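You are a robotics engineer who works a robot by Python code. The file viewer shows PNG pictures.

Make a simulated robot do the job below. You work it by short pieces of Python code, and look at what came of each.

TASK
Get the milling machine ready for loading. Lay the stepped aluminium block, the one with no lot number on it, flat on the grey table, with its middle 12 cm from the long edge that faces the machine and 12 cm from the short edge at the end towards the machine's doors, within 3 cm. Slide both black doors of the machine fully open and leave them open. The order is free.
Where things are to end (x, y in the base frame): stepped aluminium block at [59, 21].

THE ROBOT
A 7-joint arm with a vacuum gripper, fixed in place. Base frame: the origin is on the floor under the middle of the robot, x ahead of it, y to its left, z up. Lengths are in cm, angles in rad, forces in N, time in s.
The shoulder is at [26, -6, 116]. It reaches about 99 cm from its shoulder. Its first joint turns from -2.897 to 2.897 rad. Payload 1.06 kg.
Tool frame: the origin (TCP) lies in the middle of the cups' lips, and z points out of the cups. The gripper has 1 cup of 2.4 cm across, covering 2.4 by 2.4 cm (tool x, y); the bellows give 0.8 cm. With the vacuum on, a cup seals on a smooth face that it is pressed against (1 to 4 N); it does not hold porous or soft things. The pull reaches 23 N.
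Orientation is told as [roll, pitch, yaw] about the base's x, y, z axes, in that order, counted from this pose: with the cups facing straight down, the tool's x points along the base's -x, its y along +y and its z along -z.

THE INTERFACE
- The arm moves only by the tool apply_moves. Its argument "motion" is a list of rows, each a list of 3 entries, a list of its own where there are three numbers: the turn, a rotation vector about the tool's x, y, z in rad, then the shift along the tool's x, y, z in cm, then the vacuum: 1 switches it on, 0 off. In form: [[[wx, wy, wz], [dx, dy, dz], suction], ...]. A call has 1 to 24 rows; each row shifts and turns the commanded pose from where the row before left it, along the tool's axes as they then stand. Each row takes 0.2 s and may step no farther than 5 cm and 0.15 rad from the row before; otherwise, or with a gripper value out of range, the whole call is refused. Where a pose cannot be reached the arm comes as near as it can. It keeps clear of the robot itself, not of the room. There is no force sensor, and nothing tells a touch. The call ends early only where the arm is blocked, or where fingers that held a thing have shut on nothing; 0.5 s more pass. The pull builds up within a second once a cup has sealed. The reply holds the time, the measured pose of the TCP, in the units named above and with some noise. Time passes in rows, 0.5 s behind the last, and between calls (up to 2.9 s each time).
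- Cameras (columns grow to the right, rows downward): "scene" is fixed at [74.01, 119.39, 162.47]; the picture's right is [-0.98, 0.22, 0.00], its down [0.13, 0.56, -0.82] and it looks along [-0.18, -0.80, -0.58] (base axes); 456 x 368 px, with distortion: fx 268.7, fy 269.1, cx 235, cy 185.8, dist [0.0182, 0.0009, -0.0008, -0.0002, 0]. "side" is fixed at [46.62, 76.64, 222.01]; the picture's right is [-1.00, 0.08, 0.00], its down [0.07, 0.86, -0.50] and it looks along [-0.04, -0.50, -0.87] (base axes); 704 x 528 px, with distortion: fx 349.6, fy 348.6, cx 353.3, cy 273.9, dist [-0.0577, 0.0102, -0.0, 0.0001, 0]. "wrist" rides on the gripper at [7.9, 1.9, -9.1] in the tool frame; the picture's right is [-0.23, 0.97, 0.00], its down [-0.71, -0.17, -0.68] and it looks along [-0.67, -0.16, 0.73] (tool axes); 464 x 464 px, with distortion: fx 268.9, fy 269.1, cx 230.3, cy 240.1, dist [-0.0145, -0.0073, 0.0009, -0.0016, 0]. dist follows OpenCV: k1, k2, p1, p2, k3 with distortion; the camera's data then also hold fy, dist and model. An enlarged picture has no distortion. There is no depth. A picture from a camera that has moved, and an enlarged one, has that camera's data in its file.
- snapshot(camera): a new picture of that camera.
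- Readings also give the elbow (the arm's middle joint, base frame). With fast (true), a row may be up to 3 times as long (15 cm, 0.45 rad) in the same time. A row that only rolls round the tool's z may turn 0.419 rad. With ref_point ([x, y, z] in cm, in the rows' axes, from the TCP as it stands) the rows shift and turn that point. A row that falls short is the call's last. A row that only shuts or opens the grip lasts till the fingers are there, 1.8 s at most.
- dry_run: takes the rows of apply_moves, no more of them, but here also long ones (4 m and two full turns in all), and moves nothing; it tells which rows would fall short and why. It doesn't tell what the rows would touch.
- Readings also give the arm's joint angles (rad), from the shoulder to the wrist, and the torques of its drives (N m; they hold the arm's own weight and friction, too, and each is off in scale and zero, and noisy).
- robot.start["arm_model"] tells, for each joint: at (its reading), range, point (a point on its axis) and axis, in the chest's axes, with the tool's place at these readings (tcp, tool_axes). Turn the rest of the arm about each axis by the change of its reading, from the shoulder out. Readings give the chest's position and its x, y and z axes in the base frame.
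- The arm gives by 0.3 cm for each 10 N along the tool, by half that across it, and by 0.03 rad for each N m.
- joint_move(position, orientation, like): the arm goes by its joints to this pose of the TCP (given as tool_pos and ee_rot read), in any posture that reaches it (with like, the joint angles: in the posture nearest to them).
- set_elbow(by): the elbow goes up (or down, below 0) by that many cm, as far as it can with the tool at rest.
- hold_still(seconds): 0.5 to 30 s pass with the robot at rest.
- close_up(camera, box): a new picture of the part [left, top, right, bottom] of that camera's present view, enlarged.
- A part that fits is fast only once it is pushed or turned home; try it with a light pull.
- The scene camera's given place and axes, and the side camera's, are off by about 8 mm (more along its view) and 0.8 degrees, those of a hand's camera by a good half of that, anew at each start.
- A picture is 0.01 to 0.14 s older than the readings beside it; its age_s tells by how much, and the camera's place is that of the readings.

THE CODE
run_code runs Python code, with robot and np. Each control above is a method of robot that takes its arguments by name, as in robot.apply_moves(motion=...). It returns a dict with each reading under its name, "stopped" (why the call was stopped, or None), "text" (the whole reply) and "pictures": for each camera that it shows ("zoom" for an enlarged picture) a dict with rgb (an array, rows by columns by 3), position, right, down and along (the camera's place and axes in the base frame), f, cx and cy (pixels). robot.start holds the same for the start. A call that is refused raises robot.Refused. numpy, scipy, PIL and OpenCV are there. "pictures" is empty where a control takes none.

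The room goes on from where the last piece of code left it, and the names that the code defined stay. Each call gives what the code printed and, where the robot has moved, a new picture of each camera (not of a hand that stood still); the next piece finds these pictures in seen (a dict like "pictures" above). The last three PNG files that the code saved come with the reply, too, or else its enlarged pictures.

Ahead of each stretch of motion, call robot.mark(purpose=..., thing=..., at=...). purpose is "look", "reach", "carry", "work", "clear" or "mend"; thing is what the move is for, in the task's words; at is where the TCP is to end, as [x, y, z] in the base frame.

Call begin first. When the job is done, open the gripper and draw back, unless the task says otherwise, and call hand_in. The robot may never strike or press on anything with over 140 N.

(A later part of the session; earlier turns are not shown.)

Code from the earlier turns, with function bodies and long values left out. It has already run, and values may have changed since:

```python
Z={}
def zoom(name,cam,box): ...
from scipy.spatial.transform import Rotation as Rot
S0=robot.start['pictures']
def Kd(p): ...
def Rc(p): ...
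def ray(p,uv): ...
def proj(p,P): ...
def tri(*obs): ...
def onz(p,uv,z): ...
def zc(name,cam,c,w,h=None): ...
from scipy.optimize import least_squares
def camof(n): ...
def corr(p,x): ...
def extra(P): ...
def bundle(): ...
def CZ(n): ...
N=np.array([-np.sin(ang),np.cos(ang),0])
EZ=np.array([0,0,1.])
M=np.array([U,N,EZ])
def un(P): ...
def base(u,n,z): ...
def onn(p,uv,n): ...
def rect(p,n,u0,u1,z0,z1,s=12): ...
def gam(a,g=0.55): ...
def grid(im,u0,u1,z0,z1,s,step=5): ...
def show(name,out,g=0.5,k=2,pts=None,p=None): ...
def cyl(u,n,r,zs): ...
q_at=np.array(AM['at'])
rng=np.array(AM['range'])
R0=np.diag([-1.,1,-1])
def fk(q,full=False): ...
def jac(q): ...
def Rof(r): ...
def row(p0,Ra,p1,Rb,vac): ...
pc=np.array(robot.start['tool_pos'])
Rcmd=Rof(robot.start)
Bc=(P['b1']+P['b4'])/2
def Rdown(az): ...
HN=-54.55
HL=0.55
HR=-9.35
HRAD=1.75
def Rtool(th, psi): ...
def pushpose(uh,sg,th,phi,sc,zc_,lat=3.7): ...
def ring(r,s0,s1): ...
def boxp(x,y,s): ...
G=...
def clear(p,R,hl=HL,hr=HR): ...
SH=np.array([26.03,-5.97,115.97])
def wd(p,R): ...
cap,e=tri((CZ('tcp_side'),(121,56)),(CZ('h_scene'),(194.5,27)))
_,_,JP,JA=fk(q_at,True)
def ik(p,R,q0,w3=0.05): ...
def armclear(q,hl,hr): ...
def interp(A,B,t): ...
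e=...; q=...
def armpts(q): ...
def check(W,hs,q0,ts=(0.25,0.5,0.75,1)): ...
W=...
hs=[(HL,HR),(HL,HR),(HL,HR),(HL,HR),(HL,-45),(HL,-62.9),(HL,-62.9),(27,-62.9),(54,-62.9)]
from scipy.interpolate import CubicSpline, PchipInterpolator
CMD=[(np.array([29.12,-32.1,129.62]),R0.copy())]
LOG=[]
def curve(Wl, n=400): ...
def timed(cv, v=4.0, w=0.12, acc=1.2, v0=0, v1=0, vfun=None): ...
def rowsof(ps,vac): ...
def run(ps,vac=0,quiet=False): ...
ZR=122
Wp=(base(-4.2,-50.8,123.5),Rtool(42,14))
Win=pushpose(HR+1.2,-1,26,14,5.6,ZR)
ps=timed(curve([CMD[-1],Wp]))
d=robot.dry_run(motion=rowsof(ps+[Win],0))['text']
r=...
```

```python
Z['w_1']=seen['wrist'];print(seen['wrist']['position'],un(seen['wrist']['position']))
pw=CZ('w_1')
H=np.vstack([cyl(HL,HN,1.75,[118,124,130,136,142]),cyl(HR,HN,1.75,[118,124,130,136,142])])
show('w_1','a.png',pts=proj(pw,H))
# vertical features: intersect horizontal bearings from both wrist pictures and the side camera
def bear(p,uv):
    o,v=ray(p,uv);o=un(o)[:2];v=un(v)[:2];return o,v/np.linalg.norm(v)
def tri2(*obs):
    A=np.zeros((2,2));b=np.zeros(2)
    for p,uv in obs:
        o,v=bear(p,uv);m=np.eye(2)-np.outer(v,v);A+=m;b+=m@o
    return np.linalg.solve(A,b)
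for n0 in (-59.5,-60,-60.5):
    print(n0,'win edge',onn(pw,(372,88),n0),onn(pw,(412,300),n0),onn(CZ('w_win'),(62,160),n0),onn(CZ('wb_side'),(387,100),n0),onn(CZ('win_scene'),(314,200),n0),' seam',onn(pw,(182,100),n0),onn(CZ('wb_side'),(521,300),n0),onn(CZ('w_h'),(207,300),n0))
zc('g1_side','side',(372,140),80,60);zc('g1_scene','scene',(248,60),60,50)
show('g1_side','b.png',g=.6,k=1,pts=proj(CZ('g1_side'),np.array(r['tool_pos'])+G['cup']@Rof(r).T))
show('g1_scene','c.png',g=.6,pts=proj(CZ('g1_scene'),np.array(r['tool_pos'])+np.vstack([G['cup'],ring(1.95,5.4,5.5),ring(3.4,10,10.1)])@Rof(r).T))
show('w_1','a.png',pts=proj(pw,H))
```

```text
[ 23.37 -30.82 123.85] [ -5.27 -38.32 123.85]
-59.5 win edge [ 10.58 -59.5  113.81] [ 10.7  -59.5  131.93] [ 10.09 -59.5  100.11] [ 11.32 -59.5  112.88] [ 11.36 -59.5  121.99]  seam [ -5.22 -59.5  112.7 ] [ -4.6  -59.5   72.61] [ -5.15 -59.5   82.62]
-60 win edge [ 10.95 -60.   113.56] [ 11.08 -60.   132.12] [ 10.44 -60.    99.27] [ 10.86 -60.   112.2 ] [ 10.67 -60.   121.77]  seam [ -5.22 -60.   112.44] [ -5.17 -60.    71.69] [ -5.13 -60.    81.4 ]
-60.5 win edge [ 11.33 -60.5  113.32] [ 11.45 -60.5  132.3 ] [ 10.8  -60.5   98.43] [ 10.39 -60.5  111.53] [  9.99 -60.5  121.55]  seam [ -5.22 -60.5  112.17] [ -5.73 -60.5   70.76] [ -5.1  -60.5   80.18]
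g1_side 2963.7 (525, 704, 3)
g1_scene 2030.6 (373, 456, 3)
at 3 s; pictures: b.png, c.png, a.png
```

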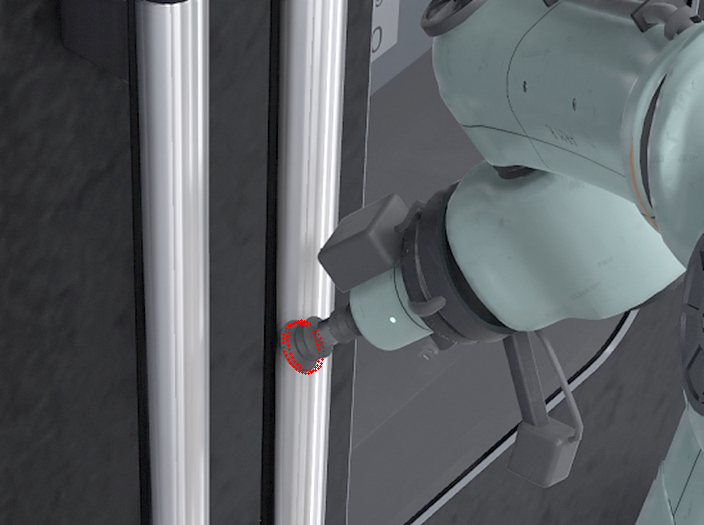

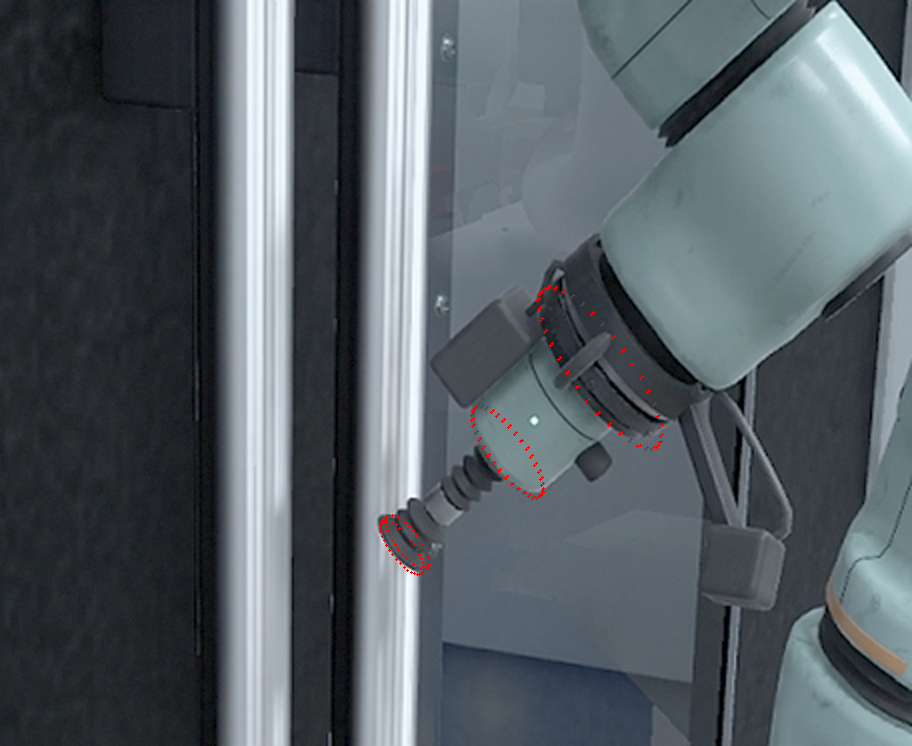

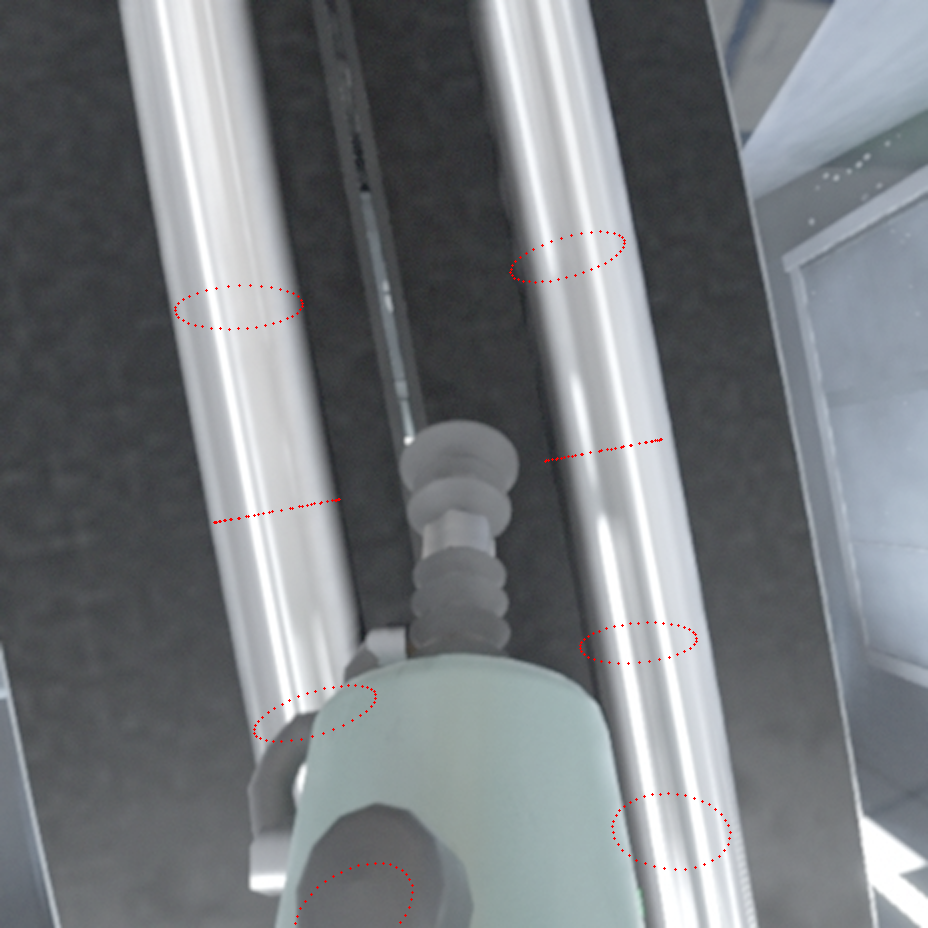

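```python
p_=np.array(r['tool_pos']);R_=Rof(r)
def intool(uv,x0=0):
    o,v=ray(pw,uv);o=R_.T@(o-p_);v=R_.T@v;return o+v*(x0-o[0])/v[0]
for uv in [(125,435),(125,395),(145,358),(175,332),(195,316),(200,325),(320,450)]:
    print(uv,intool(uv),intool(uv,-1),intool(uv,-3))
zc('w_hose','wrist',(175,380),150,150);show('w_hose','a.png',g=.6)
```

```text
(125, 435) [ 0.   -2.74 -7.57] [-1.   -3.36 -7.37] [-3.   -4.6  -6.96]
(125, 395) [-0.   -3.04 -6.57] [-1.   -3.7  -6.24] [-3.   -5.01 -5.57]
(145, 358) [ 0.   -2.65 -5.52] [-1.   -3.26 -5.05] [-3.   -4.47 -4.11]
(175, 332) [ 0.   -1.74 -4.74] [-1.   -2.24 -4.17] [-3.   -3.22 -3.04]
(195, 316) [ 0.   -1.09 -4.24] [-1.  -1.5 -3.6] [-3.   -2.31 -2.34]
(200, 325) [ 0.   -0.88 -4.6 ] [-1.   -1.26 -4.02] [-3.   -2.02 -2.84]
(320, 450) [ 0.    2.22 -8.09] [-1.    2.24 -7.95] [-3.    2.28 -7.68]
w_hose 814.8 (464, 464, 3)
at 3 s; pictures: w_hose.png, a.png
```

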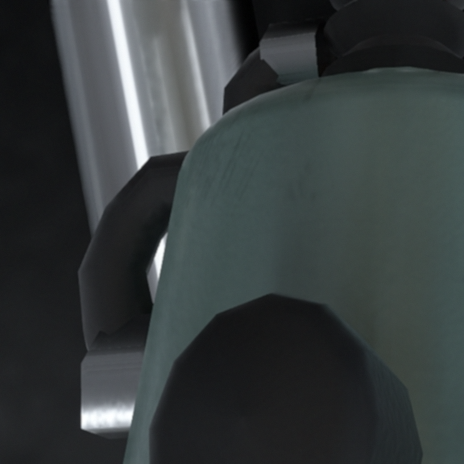

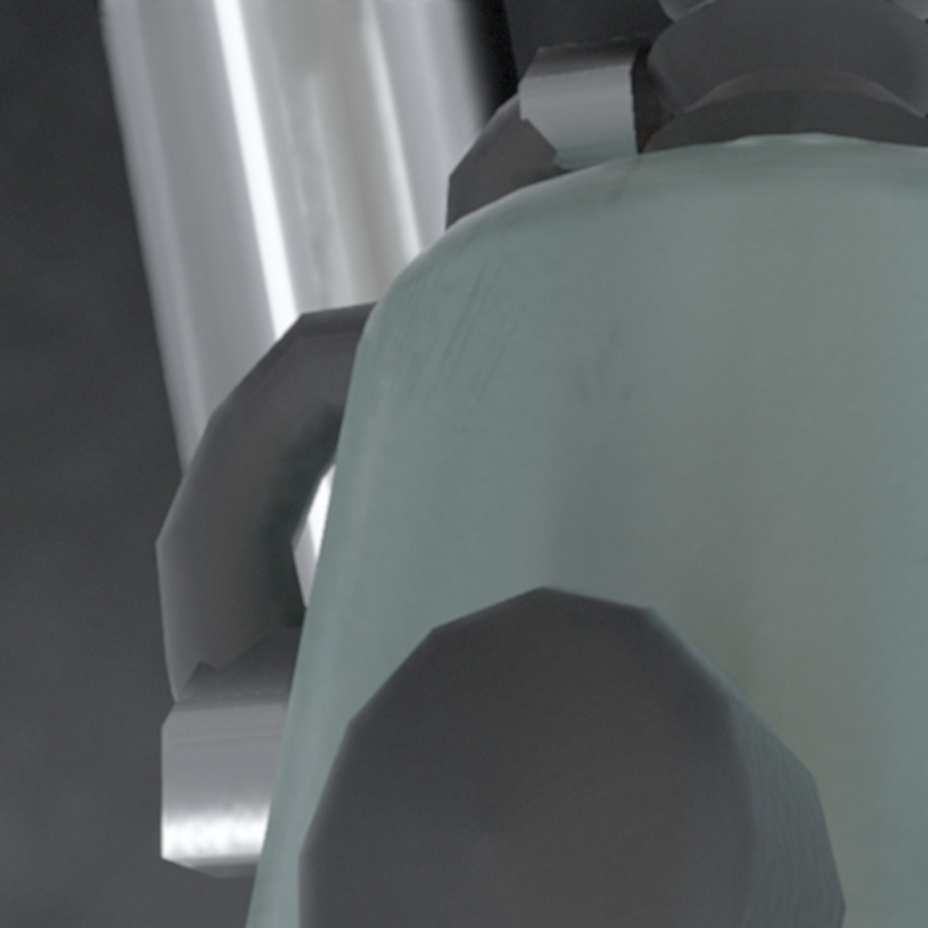

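```python
p0=S0['wrist'];Rs=Rof(robot.start)
CAMT=Rs.T@(p0['position']-np.array(robot.start['tool_pos']));CAMR=Rs.T@Rc(p0)
def tcp_from(p):
    R=Rc(p)@np.linalg.inv(CAMR);return p['position']-R@CAMT,R
print(CAMT)
for i in range(3):
    s=robot.snapshot(camera='wrist')['pictures']['wrist'];print(un(tcp_from(s)[0]-CMD[-1][0]))
print('fk',un(fk(np.array(r['joint angles']))[0]-CMD[-1][0]))
G['hose']=np.vstack([boxp((-.4,.4),(-3.05,-1.9),(5.6,8)),boxp((-.4,.4),(-2,-.8),(4.3,5.6))])
HL=0.7;DN=-60.0
ZL=138
Wm=(base(-3.9,-53.0,132.0),Rtool(42,-6))
Win=pushpose(HL-0.8,1,42,10,5.9,ZL)
cv=curve([CMD[-1],Wm,Win]);ps=timed(cv,v=3,acc=0.8)
q=np.array(r['joint angles'])
for p,R in ps:
    q,e=ik(p,R,q,0.001);c=clear(p,R,HL,HR)
    print(un(p),q,np.array(armclear(q,HL,HR)),'L',min((v[0],k) for k,v in c.items()),'R',min((v[1],k) for k,v in c.items()),'door',min(v[2] for v in c.values()))
print(robot.dry_run(motion=rowsof(ps+[pushpose(u,1,42,10,5.9,ZL) for u in (10,20,30,40,54)],0))['text'])
```

```text
[ 7.93  1.86 -9.07]
[0.05 0.34 0.12]
[0.05 0.34 0.12]
[0.05 0.34 0.12]
fk [-0.11  0.37  0.17]
[ -4.17 -50.8  123.85] [ 0.99 -0.3  -0.52  2.34  0.85  0.72 -1.53] [8.7 7.6] L (3.43, 'cup') R (3.5, 'cup') door 8.37
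[ -4.1  -50.84 124.91] [ 1.06 -0.32 -0.43  2.34  0.83  0.7  -1.45] [8.4 8.3] L (3.33, 'cup') R (3.54, 'cup') door 8.34
[ -4.   -51.03 126.68] [ 1.15 -0.36 -0.31  2.33  0.78  0.67 -1.3 ] [8.1 9.3] L (3.11, 'cup') R (3.53, 'cup') door 8.16
[ -3.92 -51.61 129.18] [ 1.26 -0.4  -0.15  2.31  0.72  0.63 -1.1 ] [ 8.1 10.9] L (2.64, 'cup') R (3.31, 'cup') door 7.59
[ -3.9  -52.85 131.79] [ 1.36 -0.41 -0.    2.27  0.64  0.61 -0.88] [ 7.9 11.4] L (1.98, 'cup') R (2.82, 'cup') door 6.34
[ -4.09 -55.   133.19] [ 1.41 -0.39  0.09  2.22  0.59  0.58 -0.76] [ 6.9 10. ] L (1.37, 'valve') R (2.16, 'valve') door 4.19
[ -4.32 -56.77 133.73] [ 1.42 -0.35  0.13  2.19  0.56  0.56 -0.69] [5.6 8.6] L (1.02, 'body') R (1.66, 'hose') door 2.41
[ -4.46 -57.86 133.98] [ 1.42 -0.33  0.15  2.17  0.54  0.54 -0.66] [5.  7.7] L (0.81, 'body') R (1.01, 'hose') door 1.32
[ -4.51 -58.23 134.05] [ 1.41 -0.32  0.15  2.16  0.53  0.54 -0.64] [4.7 7.5] L (0.6, 'flange') R (0.86, 'hose') door 0.96
every row is in reach
at 3 s; pictures: scene, wrist, side
```

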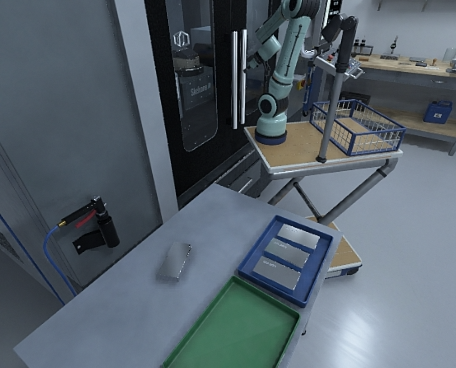

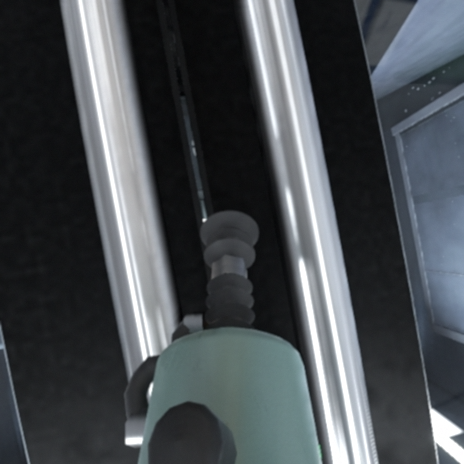

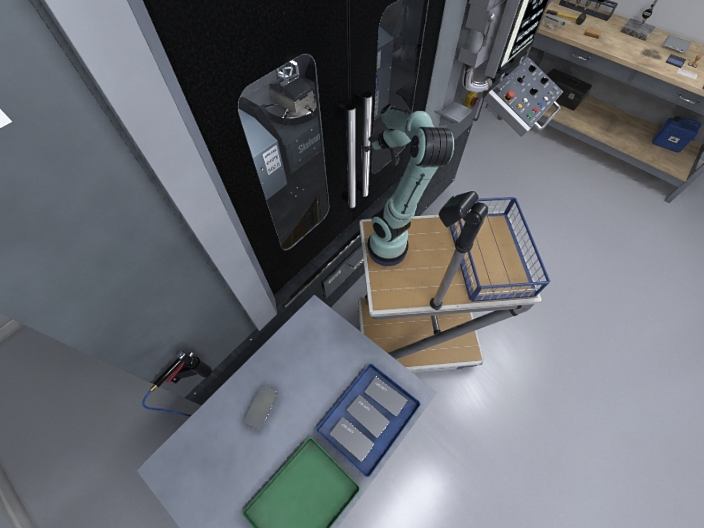

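```python
CMD[-1]=(CMD[-1][0]+base(-0.05,0.25,0.1),CMD[-1][1])
PL=lambda u: pushpose(u,1,40,11,5.85,ZL)
Win=PL(HL-0.8)
print(clear(*Win,HL,HR))
ps=timed(curve([CMD[-1],Wm,Win]),v=3,acc=0.7)
robot.mark(purpose='reach',thing='handle of the left black door',at=Win[0].tolist())
r=run(ps)
zc('g2_side','side',(362,120),80,60)
show('g2_side','b.png',g=.6,k=1)
```

```text
{'cup': (3.54, 3.05, 0.97), 'stem': (1.92, 2.78, 1.42), 'body': (0.79, 1.91, 4.53), 'valve': (1.19, 2.08, 2.56), 'flange': (0.72, 2.75, 7.04), 'wrist': (2.37, 4.48, 9.26), 'cam': (4.97, 8.41, 12.12), 'hose': (3.54, 0.93, 4.89)}
rows 10 t 5.9 stopped None tcp [38.06, -44.67, 134.06] un [ -4.67 -58.5  134.06] err [-0.09 -0.26 -0.18] mrad [-0.58 -1.2  -1.08] 
 q [1.342, -0.332, 0.098, 2.183, 0.515, 0.482, -0.614] tau [0.38, -3.08, -0.68, -6.65, -0.64, -0.26, 0.06]
g2_side 2942.0 (525, 704, 3)
at 6 s; pictures: scene, wrist, side, g2_side.png, b.png
```

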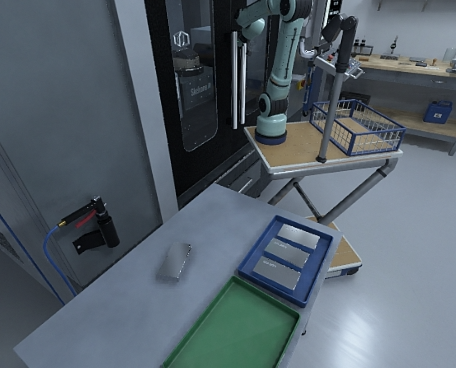

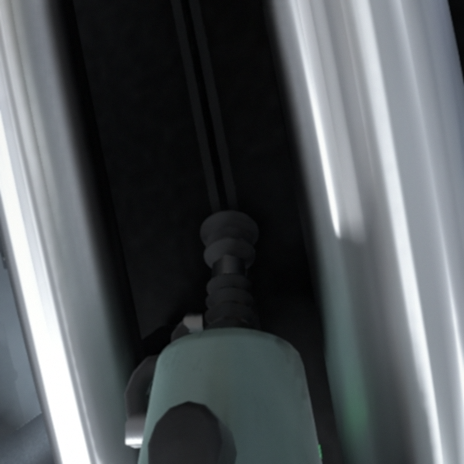

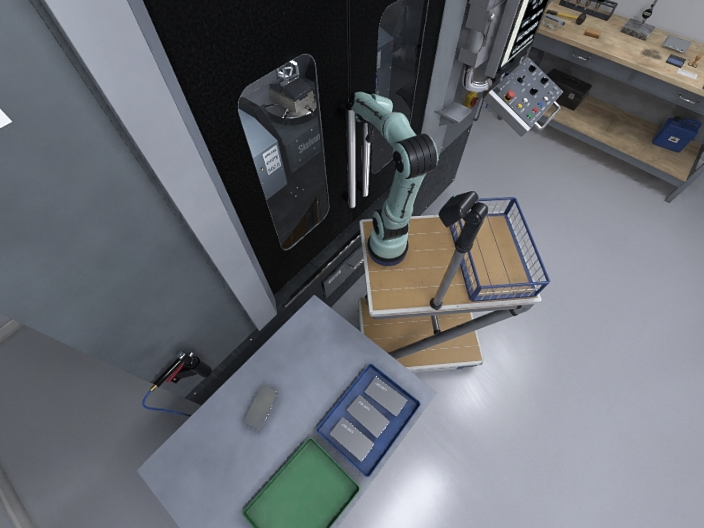

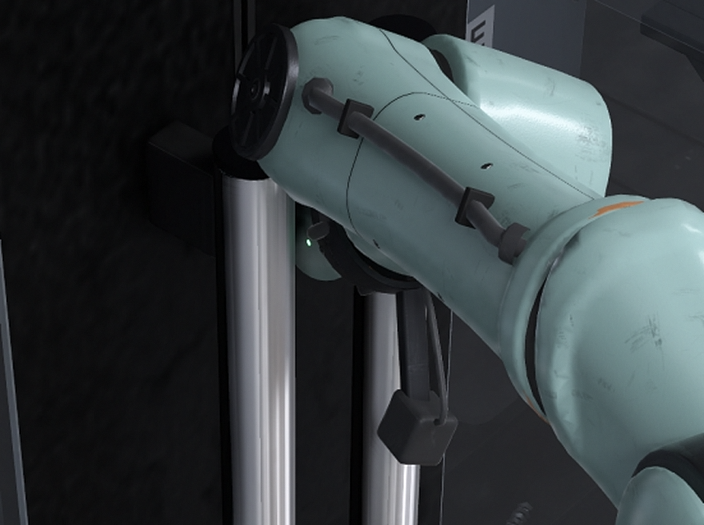

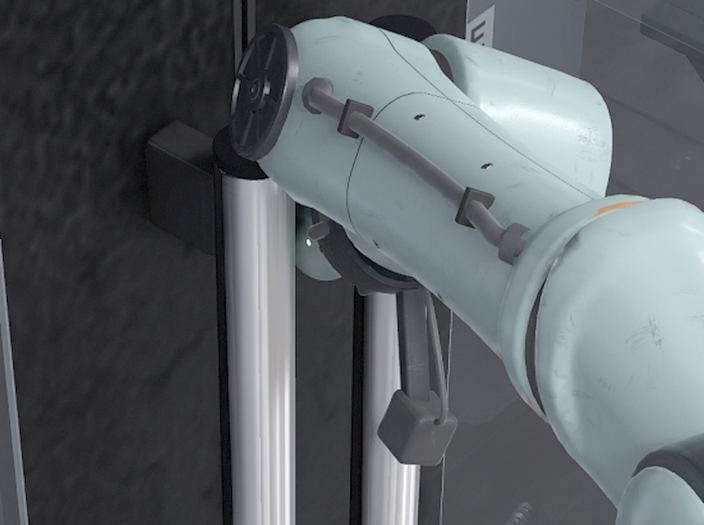

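```python
CMD[-1]=(CMD[-1][0]+base(-0.05,-0.2,-0.12),CMD[-1][1])
Z['w_2']=seen['wrist']
robot.mark(purpose='work',thing='left black door',at=PL(51)[0].tolist())
u0=un(CMD[-1][0])[0]
ps=timed(curve([CMD[-1],PL(HL+0.5),PL(8)]),v=1.4,acc=0.35,vfun=lambda p:0.4 if un(p)[0]<u0+1.5 else 9)
r=run(ps)
```

```text
rows 13 t 8.8 stopped None tcp [43.49, -38.82, 134.34] un [  3.3  -58.2  134.34] err [-0.21  0.04  0.1 ] mrad [ -5.87 -12.58  12.49] 
 q [1.426, -0.45, 0.349, 2.258, 0.492, 0.468, -0.412] tau [-2.78, -3.03, 3.32, -7.06, 0.1, 0.05, 0.02]
at 9 s; pictures: scene, wrist, side
```

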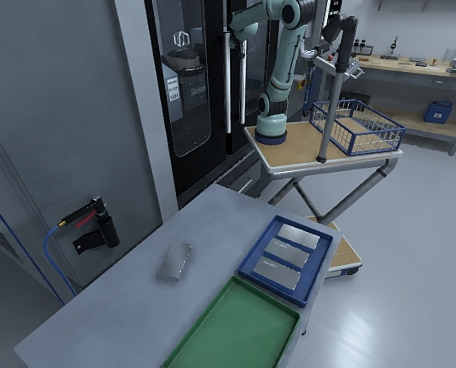

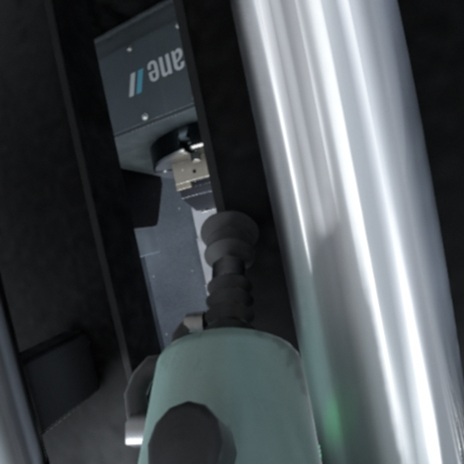

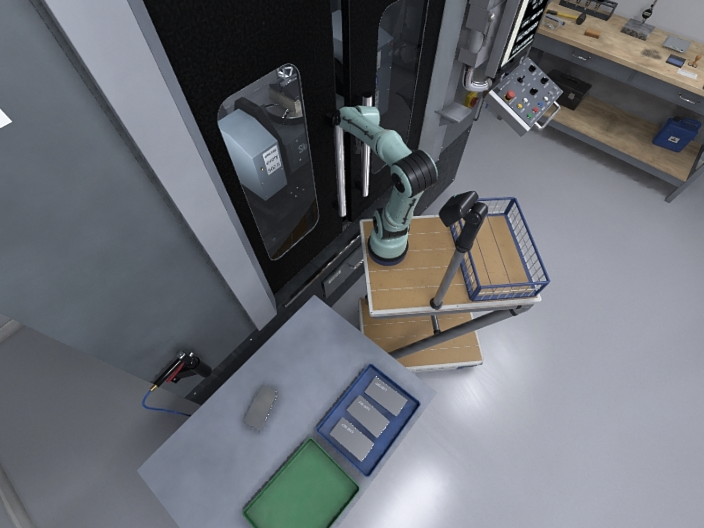

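```python
def ik3(p,R,q0,q3):
    def f(q):
        a,b=fk(q);return np.r_[a-p,20*Rot.from_matrix(b@R.T).as_rotvec(),0.5*(q[2]-q3),0.002*(q-q0)]
    s=least_squares(f,np.clip(q0,rng[:,0]+1e-4,rng[:,1]-1e-4),bounds=(rng[:,0],rng[:,1]));return s.x,np.linalg.norm(s.fun[:6])
q=np.array(r['joint angles']);ok=True
for u in range(10,56,3):
    q,e=ik(*PL(u),q,0.0001);c=armclear(q,u,HR);print(u,q,np.array(c));ok&=min(c)>1.5
ps=timed(curve([CMD[-1],PL(42.5)]),v=2.2,acc=0.3)
d=robot.dry_run(motion=rowsof(ps,0))['text'];print(d,len(ps))
if ok and d.startswith('every'): r=run(ps)
```

```text
10 [ 1.48 -0.49  0.46  2.27  0.47  0.46 -0.33] [ 5.  13.8]
13 [ 1.51 -0.53  0.55  2.28  0.48  0.47 -0.25] [ 5.1 16.2]
16 [ 1.55 -0.58  0.64  2.29  0.48  0.48 -0.18] [ 5.2 18.9]
19 [ 1.57 -0.62  0.73  2.28  0.49  0.5  -0.11] [ 5.3 21.7]
22 [ 1.6  -0.67  0.81  2.27  0.51  0.52 -0.05] [ 5.4 24.6]
25 [ 1.62 -0.71  0.88  2.25  0.52  0.55  0.02] [ 5.5 27.5]
28 [ 1.64 -0.75  0.94  2.22  0.53  0.58  0.08] [ 5.6 30.4]
31 [ 1.66 -0.8   1.    2.19  0.55  0.61  0.14] [ 5.7 33.4]
34 [ 1.68 -0.84  1.06  2.15  0.56  0.65  0.19] [ 5.8 36.4]
37 [ 1.7  -0.88  1.11  2.1   0.57  0.69  0.25] [ 5.8 39.3]
40 [ 1.72 -0.91  1.15  2.05  0.57  0.72  0.31] [ 5.7 42.2]
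43 [ 1.74 -0.95  1.19  2.    0.58  0.76  0.36] [ 5.7 45.1]
46 [ 1.76 -0.98  1.23  1.94  0.58  0.81  0.41] [ 5.7 48. ]
49 [ 1.78 -1.01  1.26  1.87  0.59  0.85  0.47] [ 5.7 50.9]
52 [ 1.81 -1.03  1.29  1.8   0.59  0.89  0.52] [ 5.6 53.8]
55 [ 1.83 -1.06  1.32  1.73  0.59  0.93  0.57] [ 5.6 56.6]
every row is in reach 24
rows 24 t 13.9 stopped None tcp [67.81, -14.68, 134.23] un [ 37.57 -58.33 134.23] err [-0.44 -0.09 -0.01] mrad [ -5.88 -12.57  10.49] 
 q [1.714, -0.922, 1.178, 2.021, 0.571, 0.735, 0.353] tau [-3.52, 10.8, -6.17, -8.82, 0.02, -0.91, 0.08]
at 14 s; pictures: scene, wrist, side
```

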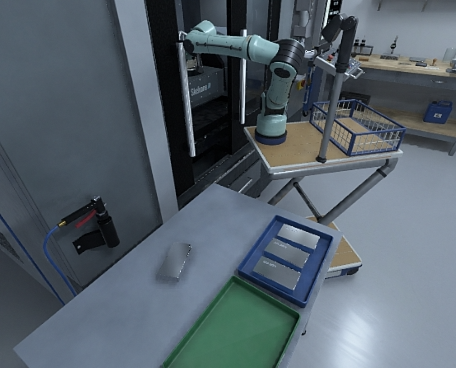

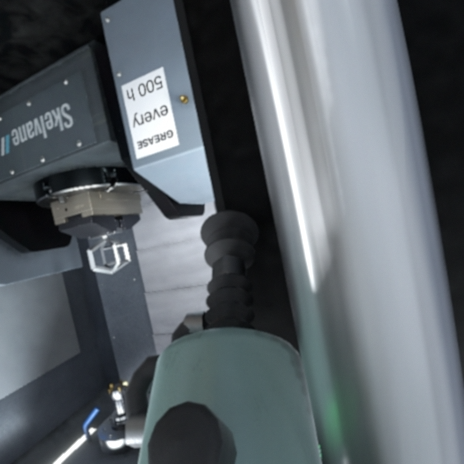

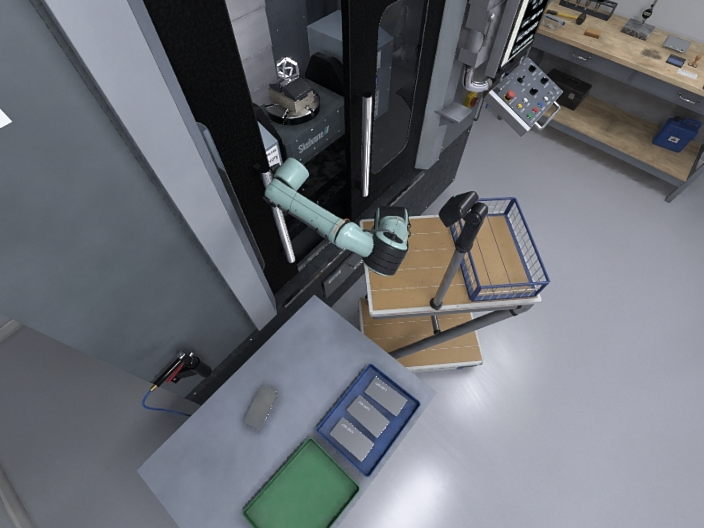

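```python
q,e=ik(*PL(55),np.array(r['joint angles']),0.0001);nmin=(armpts(q)@M.T)[:,1].min();print('arm nearest n',nmin)
assert nmin>-50
def defl(r): return Rot.from_matrix(Rof(r)@CMD[-1][1].T).magnitude()*1000
uc=42.5
while uc<55:
    ps=[PL(uc+d) for d in (0.5,1.1,1.6)];uc+=1.6
    r=run(ps);print(uc,defl(r))
    if r['stopped'] or defl(r)>28: break
```

```text
arm nearest n -48.22985671140802
rows 3 t 14.9 stopped None tcp [69.09, -13.36, 134.21] un [ 39.41 -58.3  134.21] err [-0.21 -0.06 -0.03] mrad [  0.49 -16.51  14.51] 
 q [1.724, -0.934, 1.201, 1.99, 0.572, 0.756, 0.384] tau [-1.75, 10.99, -6.77, -7.73, -0.22, -0.72, 0.05]
44.1 21.98216974429494
rows 3 t 15.9 stopped None tcp [70.11, -12.13, 134.33] un [ 41.   -58.15 134.33] err [-0.21  0.09  0.09] mrad [ -1.95 -13.38  12.47] 
 q [1.737, -0.951, 1.222, 1.96, 0.572, 0.775, 0.412] tau [-1.89, 12.01, -8.58, -7.46, -0.35, -0.84, 0.04]
45.7 18.39071000059416
rows 3 t 16.8 stopped None tcp [71.16, -11.22, 134.29] un [ 42.38 -58.25 134.29] err [-0.43 -0.01  0.05] mrad [ -3.89 -12.98  15.48] 
 q [1.747, -0.967, 1.241, 1.929, 0.572, 0.794, 0.442] tau [-2.32, 12.22, -9.23, -7.76, -0.36, -0.82, 0.05]
47.300000000000004 20.57533001472111
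rows 3 t 17.8 stopped None tcp [72.34, -9.98, 134.2] un [ 44.1  -58.21 134.2 ] err [-0.32  0.03 -0.04] mrad [-7.19 -9.05 12.67] 
 q [1.765, -0.991, 1.255, 1.892, 0.586, 0.82, 0.457] tau [-1.77, 13.65, -11.31, -7.75, -0.63, -1.1, 0.09]
48.900000000000006 17.148087990947843
rows 3 t 18.8 stopped None tcp [73.39, -8.84, 134.24] un [ 45.64 -58.15 134.24] err [-0.37  0.1   0.  ] mrad [ -6.71 -11.75  13.73] 
 q [1.777, -1.002, 1.274, 1.857, 0.585, 0.841, 0.487] tau [-1.71, 14.11, -9.85, -8.02, -0.39, -1.3, 0.1]
50.50000000000001 19.282365593517444
rows 3 t 19.9 stopped None tcp [74.57, -7.67, 134.42] un [ 47.31 -58.15 134.42] err [-0.31  0.09  0.18] mrad [ -6.47 -10.5   12.2 ] 
 q [1.791, -1.016, 1.292, 1.819, 0.583, 0.866, 0.518] tau [-1.63, 14.61, -10.11, -7.49, -0.44, -1.28, 0.05]
52.10000000000001 17.34270131793388
rows 3 t 20.9 stopped None tcp [75.37, -7.06, 134.29] un [ 48.3  -58.29 134.29] err [-0.91 -0.04  0.05] mrad [-10.09 -23.47  22.33] 
 q [1.791, -1.018, 1.304, 1.803, 0.592, 0.862, 0.531] tau [-5.95, 12.74, -5.04, -12.63, 0.85, -2.33, 0.03]
53.70000000000001 33.932214617859785
at 21 s; pictures: scene, wrist, side
```

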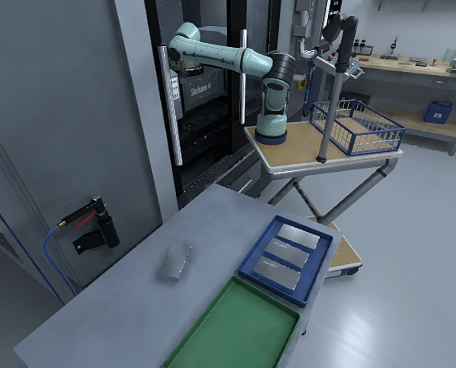

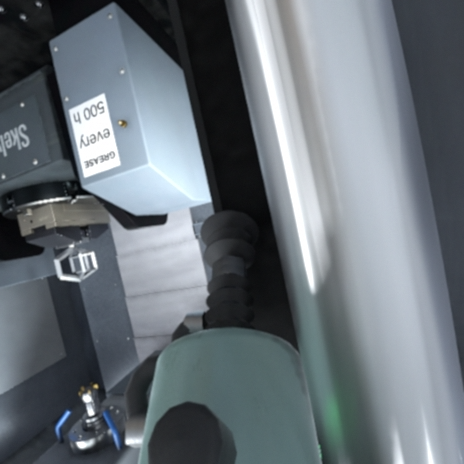

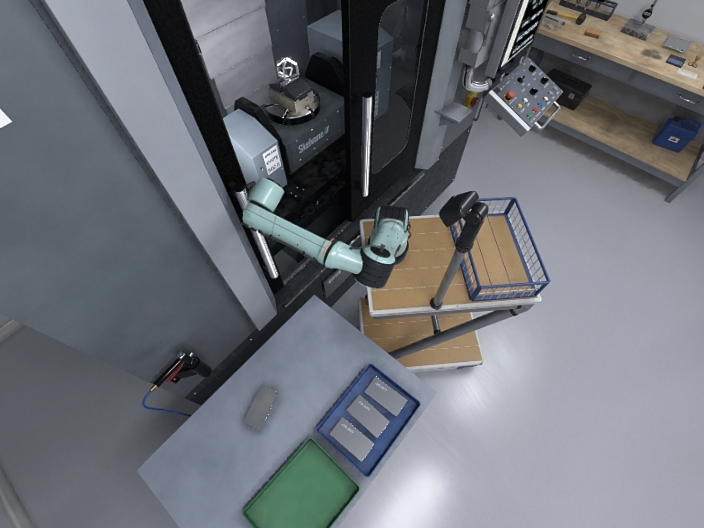

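```python
zc('l_side','side',(268,265),100,75);zc('l_scene','scene',(172,110),150,125)
H=cyl(52.7,HN,1.75,[90,100,115,130,144])
show('l_side','a.png',g=.55,k=2,pts=proj(CZ('l_side'),H));show('l_scene','b.png',g=.55,k=2,pts=proj(CZ('l_scene'),H))
Z['w_3']=seen['wrist'];show('w_3','c.png',pts=proj(CZ('w_3'),cyl(52.7,HN,1.75,[128,131,134,137,140])))
```

```text
l_side 2418.6 (525, 704, 3)
l_scene 806.0 (373, 456, 3)
at 21 s; pictures: a.png, b.png, c.png
```

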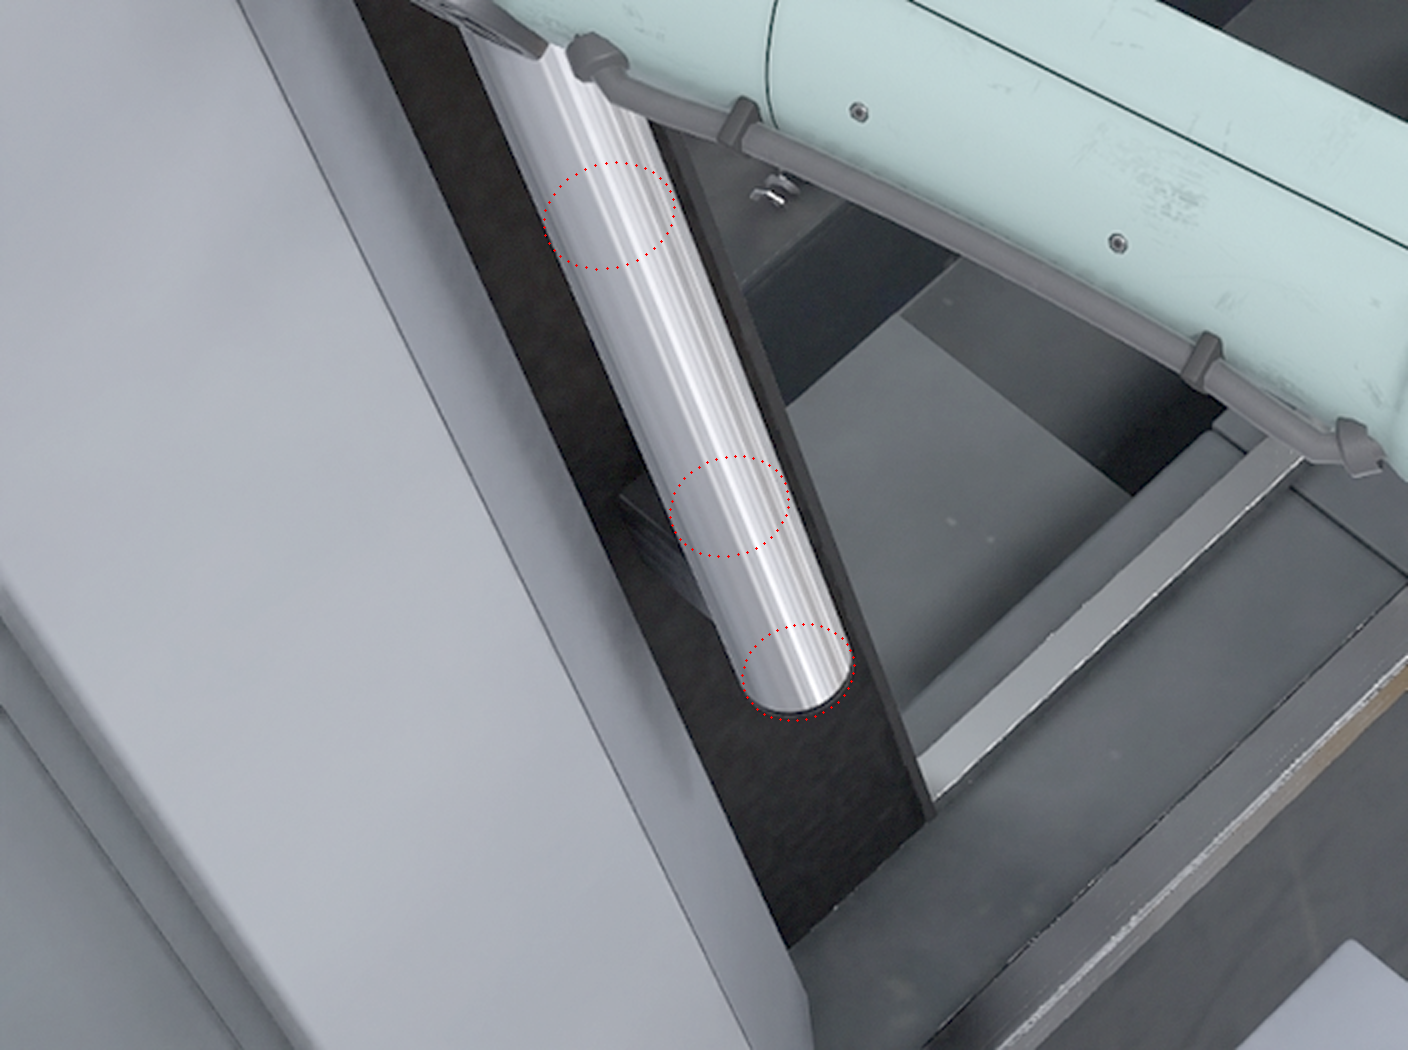

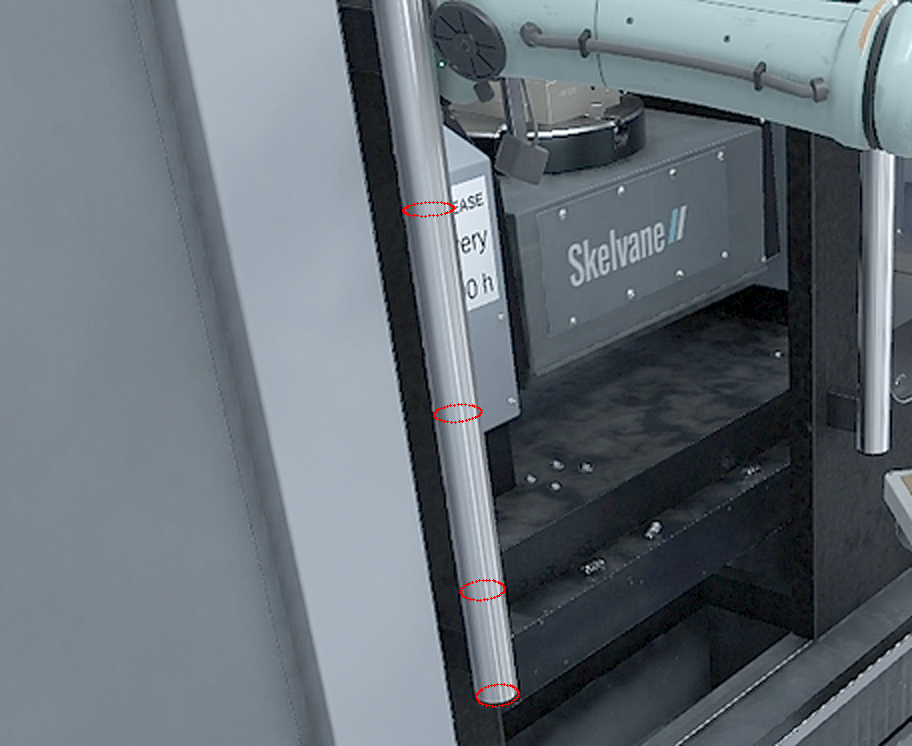

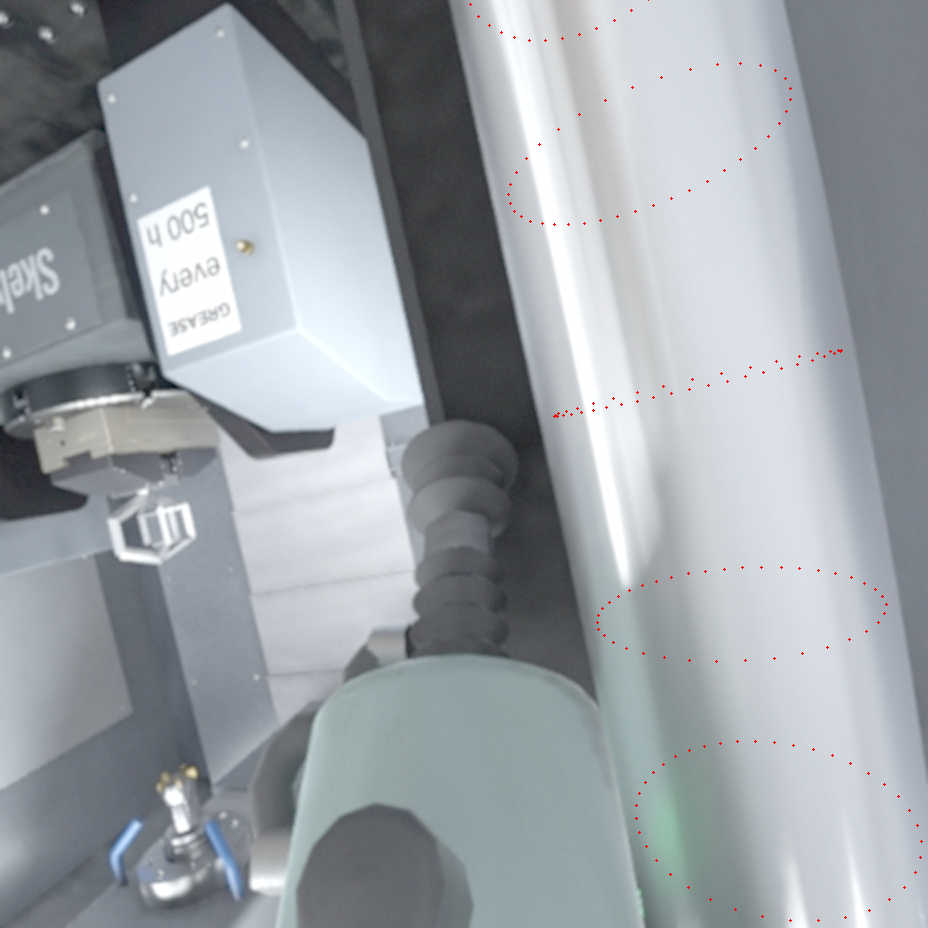

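```python
HL=52.7
qn=np.array(r['joint angles']);print(r['elbow'])
rad=(Bc-SH)*[1,1,0];rad/=np.linalg.norm(rad);tang=np.cross(rad,EZ)
def Rgr(tilt,az=-25): return Rot.from_rotvec(tang*np.radians(tilt)).as_matrix()@Rdown(np.radians(az))
print(Rgr(5)[:,2],rad)
for q3 in (-2,-1.5,-1,-.5,0,.5,1,1.5,2):
    out=[]
    def f(q,p,R):
        a,b=fk(q);return np.r_[a-p,500*Rot.from_matrix(b@R.T).as_rotvec(),50*(q[2]-q3)]
    s=least_squares(f,[-.8,1.6,q3,.5,-q3,1.3,-1.2],args=(Bc,Rgr(0)),bounds=(rng[:,0],rng[:,1]))
    print(q3,s.x,np.linalg.norm(s.fun[:3]))
Wb=(base(45,-47,134),Rtool(52,-8))
qb=qn.copy()
for t in np.linspace(0,1,6): qb,e=ik(*interp(CMD[-1],Wb,t),qb,0.0001)
print(qb)
Wg=(Bc-rad*4+[0,0,9],Rgr(3))
for q3 in (-1,-.5,0,.5,1):
    qg,e=ik3(*Wg,np.array([-.8,1.4,q3,.7,-q3,1.3,-1.2]),q3);print('goal',qg,e)
    for t in np.linspace(0,1,9):
        p,R,JP,_=fk(qb+(qg-qb)*t,True);d=p-Wb[0];L=Wg[0]-Wb[0];dev=np.linalg.norm(d-L*np.clip(d@L/(L@L),0,1))
        print('  ',un(p),round(dev,1),'elbow',un(JP[3]),'wrist',un(JP[5]))
```

```text
[37.37, 26.91, 138.6]
[ 0.06  0.06 -1.  ] [ 0.69  0.73 -0.  ]
-2 [-0.92  1.75 -2.    0.04  2.01  1.41  1.32] 2.844950858792575
-1.5 [-0.92  1.74 -1.5   0.03  1.51  1.4   1.32] 2.8561197259390845
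-1 [-0.92  1.73 -1.    0.05  1.01  1.39  1.32] 2.835360992433271
-0.5 [-0.93  1.69 -0.5   0.11  0.51  1.35  1.31] 2.7325298201011674
0 [-0.9   1.65  0.    0.2  -0.    1.29  1.34] 2.4551381674786836
0.5 [-0.83  1.62  0.5   0.3  -0.53  1.26  1.42] 2.009169441890317
1 [-0.75  1.65  1.    0.36 -1.06  1.3   1.51] 1.5859191128496035
1.5 [-0.72  1.73  1.5   0.38 -1.57  1.39  1.54] 1.4188013375592639
2 [-0.75  1.82  2.    0.36 -2.05  1.48  1.51] 1.569009139672264
[ 1.51 -0.98  1.14  1.93  0.56  1.11  0.51]
goal [-1.15  1.47 -1.    0.62  1.05  1.29  1.05] 7.456591277415428e-07
   [ 45. -47. 134.] 0.0 elbow [ 38.98   0.15 140.27] wrist [ 46.7  -34.93 149.6 ]
   [ 46.19 -44.72 146.17] 12.4 elbow [ 26.05  -1.69 149.81] wrist [ 38.54 -34.62 161.38]
   [ 45.26 -48.9  152.9 ] 19.0 elbow [ 17.12 -10.91 155.7 ] wrist [ 31.83 -43.21 166.3 ]
   [ 48.24 -57.02 151.94] 20.8 elbow [ 15.77 -23.4  157.46] wrist [ 32.53 -55.75 163.92]
   [ 56.97 -63.2  143.88] 22.4 elbow [ 22.31 -33.87 155.11] wrist [ 41.5  -65.46 156.03]
   [ 68.97 -62.87 131.42] 26.5 elbow [ 33.86 -38.05 149.13] wrist [ 55.74 -67.58 145.37]
   [ 80.42 -54.82 117.62] 25.0 elbow [ 45.76 -34.32 140.29] wrist [ 71.14 -60.42 134.19]
   [ 88.33 -40.03 104.3 ] 16.2 elbow [ 53.41 -24.12 129.55] wrist [ 83.74 -44.11 123.12]
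   [ 90.15 -20.36  91.49] 0.0 elbow [ 54.05 -11.13 117.88] wrist [ 89.12 -20.39 111.26]
goal [-1.06  1.34 -0.5   0.69  0.53  1.13  1.16] 6.378603538239622e-07
   [ 45. -47. 134.] 0.0 elbow [ 38.98   0.15 140.27] wrist [ 46.7  -34.93 149.6 ]
   [ 47.14 -44.34 144.98] 11.5 elbow [ 26.69  -1.25 149.3 ] wrist [ 40.7  -33.76 160.43]
   [ 47.47 -46.89 151.61] 17.8 elbow [ 17.88  -9.46 155.18] wrist [ 35.67 -40.18 166.02]
   [ 50.96 -52.98 151.8 ] 19.7 elbow [ 15.84 -21.05 157.43] wrist [ 36.79 -50.62 165.43]
   [ 59.47 -57.87 145.38] 21.4 elbow [ 21.17 -31.39 155.96] wrist [ 45.41 -59.31 159.25]
   [ 71.03 -57.3  133.89] 24.6 elbow [ 31.69 -36.44 151.01] wrist [ 59.06 -61.44 149.11]
   [ 81.82 -49.87 119.72] 22.6 elbow [ 43.37 -34.25 143.14] wrist [ 73.51 -55.02 136.93]
   [ 88.73 -36.81 105.14] 14.2 elbow [ 51.9  -25.55 133.12] wrist [ 84.63 -40.6  124.14]
   [ 90.15 -20.36  91.49] 0.0 elbow [ 54.24 -13.35 121.87] wrist [ 89.12 -20.39 111.26]
goal [-0.91  1.25 -0.    0.81 -0.01  1.02  1.35] 7.521277403255006e-07
   [ 45. -47. 134.] 0.0 elbow [ 38.98   0.15 140.27] wrist [ 46.7  -34.93 149.6 ]
   [ 47.64 -44.35 143.56] 10.3 elbow [ 27.44  -1.05 148.88] wrist [ 42.6  -33.36 159.23]
   [ 48.98 -45.75 149.68] 16.2 elbow [ 18.87  -8.44 154.71] wrist [ 39.17 -37.88 164.96]
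   [ 52.8  -50.09 150.64] 18.6 elbow [ 16.18 -19.21 157.31] wrist [ 40.57 -46.09 165.69]
   [ 60.8  -53.79 145.85] 20.9 elbow [ 20.2  -29.46 156.49] wrist [ 48.35 -53.47 161.24]
   [ 71.71 -53.2  135.87] 23.5 elbow [ 29.46 -35.54 152.37] wrist [ 60.91 -55.67 152.28]
   [ 82.2  -46.58 122.22] 21.6 elbow [ 40.7  -35.26 145.34] wrist [ 74.5  -50.35 140.07]
   [ 88.96 -34.8  106.83] 13.6 elbow [ 50.07 -28.62 136.01] wrist [ 84.96 -37.8  125.99]
   [ 90.15 -20.36  91.49] 0.0 elbow [ 54.4  -17.75 125.17] wrist [ 89.12 -20.39 111.26]
goal [-0.69  1.24  0.5   0.95 -0.57  1.01  1.6 ] 1.1188854347611045e-06
   [ 45. -47. 134.] 0.0 elbow [ 38.98   0.15 140.27] wrist [ 46.7  -34.93 149.6 ]
   [ 47.65 -44.74 141.95] 8.7 elbow [ 28.21  -1.29 148.72] wrist [ 44.2  -33.58 157.94]
   [ 49.7  -45.62 147.2 ] 14.1 elbow [ 19.98  -8.32 154.52] wrist [ 42.31 -36.85 163.34]
   [ 53.82 -48.74 148.39] 17.0 elbow [ 16.88 -18.66 157.22] wrist [ 44.13 -43.14 164.72]
   [ 61.37 -51.5  144.77] 20.0 elbow [ 19.85 -29.02 156.61] wrist [ 51.1  -49.14 161.54]
   [ 71.6  -50.89 136.31] 22.6 elbow [ 27.93 -36.15 152.75] wrist [ 62.36 -51.22 153.82]
   [ 81.87 -45.02 123.71] 21.2 elbow [ 38.58 -37.79 145.97] wrist [ 74.95 -46.94 142.16]
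   [ 88.88 -34.11 108.24] 13.7 elbow [ 48.45 -33.43 136.8 ] wrist [ 85.01 -36.   127.57]
   [ 90.15 -20.36  91.49] 0.0 elbow [ 54.45 -24.38 126.  ] wrist [ 89.12 -20.39 111.26]
goal [-0.49  1.37  1.    1.04 -1.11  1.17  1.82] 1.2842710448109482e-06
   [ 45. -47. 134.] 0.0 elbow [ 38.98   0.15 140.27] wrist [ 46.7  -34.93 149.6 ]
   [ 47.43 -45.14 140.34] 7.0 elbow [ 28.7   -2.01 148.96] wrist [ 45.54 -34.29 156.8 ]
   [ 49.94 -45.87 144.58] 11.7 elbow [ 20.77  -9.47 154.8 ] wrist [ 45.14 -37.   161.62]
   [ 54.41 -48.28 145.63] 15.0 elbow [ 17.62 -20.16 157.28] wrist [ 47.65 -41.92 163.12]
   [ 61.8  -50.34 142.69] 18.7 elbow [ 20.19 -31.06 156.19] wrist [ 54.22 -46.64 160.6 ]
   [ 71.56 -49.6  135.36] 21.5 elbow [ 27.72 -39.09 151.61] wrist [ 64.34 -48.3  153.75]
   [ 81.58 -44.23 123.81] 20.7 elbow [ 37.97 -42.01 143.96] wrist [ 75.81 -44.61 142.74]
   [ 88.75 -33.93 108.76] 13.8 elbow [ 47.84 -39.11 133.88] wrist [ 85.22 -34.86 128.22]
   [ 90.15 -20.36  91.49] 0.0 elbow [ 54.3  -31.38 122.26] wrist [ 89.11 -20.39 111.26]
at 21 s; pictures: none, as the robot has not moved
```

```python
Wg=(Bc-rad*2.5+[0,0,8],Rgr(3))
qg,e=ik3(*Wg,np.array([-.5,1.4,1.1,.9,-1.1,1.2,1.8]),1.15);print(qg,e)
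def evalB(Wb):
    qb=qn.copy()
    cv=curve([CMD[-1],(base(47,-50,134),Rtool(46,-9)),Wb],12)
    for c in cv: qb,e=ik(*c,qb,0.0001)
    L0=sum(np.linalg.norm(a[0]-b[0]) for a,b in zip(cv,cv[1:]))
    tr=[qb+(qg-qb)*t for t in np.linspace(0,1,21)];pp=np.array([fk(q)[0] for q in tr])
    L=Wg[0]-Wb[0];d=pp-Wb[0];dev=np.linalg.norm(d-np.outer(np.clip(d@L/(L@L),0,1),L),axis=1).max()
    nm=min(min((armpts(q)@N).min() for q in tr),(pp@N).min()-5)
    return qb,round(e,2),round(L0+np.linalg.norm(np.diff(pp,axis=0),axis=1).sum(),1),round(dev,1),round(nm,1),round(pp[:,2].max(),1)
for u,n,z in [(48,-35,130),(48,-25,128),(48,-25,118),(48,-18,115),(55,-25,115),(52,-30,115),(45,-28,110),(60,-20,110),(42,-30,125),(42,-25,118)]:
    print((u,n,z),*evalB((base(u,n,z),Rtool(85,5))))
```

```text
[-0.5   1.47  1.15  0.92 -1.26  1.26  1.8 ] 4.292781486564028e-08
(48, -35, 130) [ 1.3  -0.77  1.22  1.89  0.67  1.49  0.5 ] 0.0 117.3 23.4 -50.3 142.1
(48, -25, 128) [ 1.09 -0.92  1.16  1.96  0.77  1.57  0.62] 0.0 128.6 25.7 -44.6 142.0
(48, -25, 118) [ 1.11 -0.98  1.33  2.14  0.9   1.37  0.57] 0.0 133.2 28.7 -41.6 138.9
(48, -18, 115) [ 0.97 -1.1   1.35  2.15  1.    1.42  0.69] 0.0 145.7 31.7 -38.1 139.7
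(55, -25, 115) [ 1.26 -1.01  1.5   1.98  0.98  1.34  0.63] 0.0 146.0 30.8 -43.6 143.1
(52, -30, 115) [ 1.33 -0.94  1.5   2.06  0.93  1.26  0.51] 0.0 137.0 30.2 -44.7 140.8
(45, -28, 110) [ 1.21 -0.97  1.49  2.31  1.02  1.16  0.4 ] 0.0 138.9 32.6 -40.8 135.9
(60, -20, 110) [ 1.27 -1.13  1.61  1.87  1.09  1.35  0.75] 0.0 168.5 37.6 -42.7 146.8
(42, -30, 125) [ 1.1  -0.88  1.09  2.16  0.72  1.44  0.44] 0.0 122.0 25.4 -44.7 137.1
(42, -25, 118) [ 1.01 -1.    1.2   2.29  0.87  1.37  0.49] 0.0 130.9 28.1 -39.9 135.7
at 21 s; pictures: none, as the robot has not moved
```

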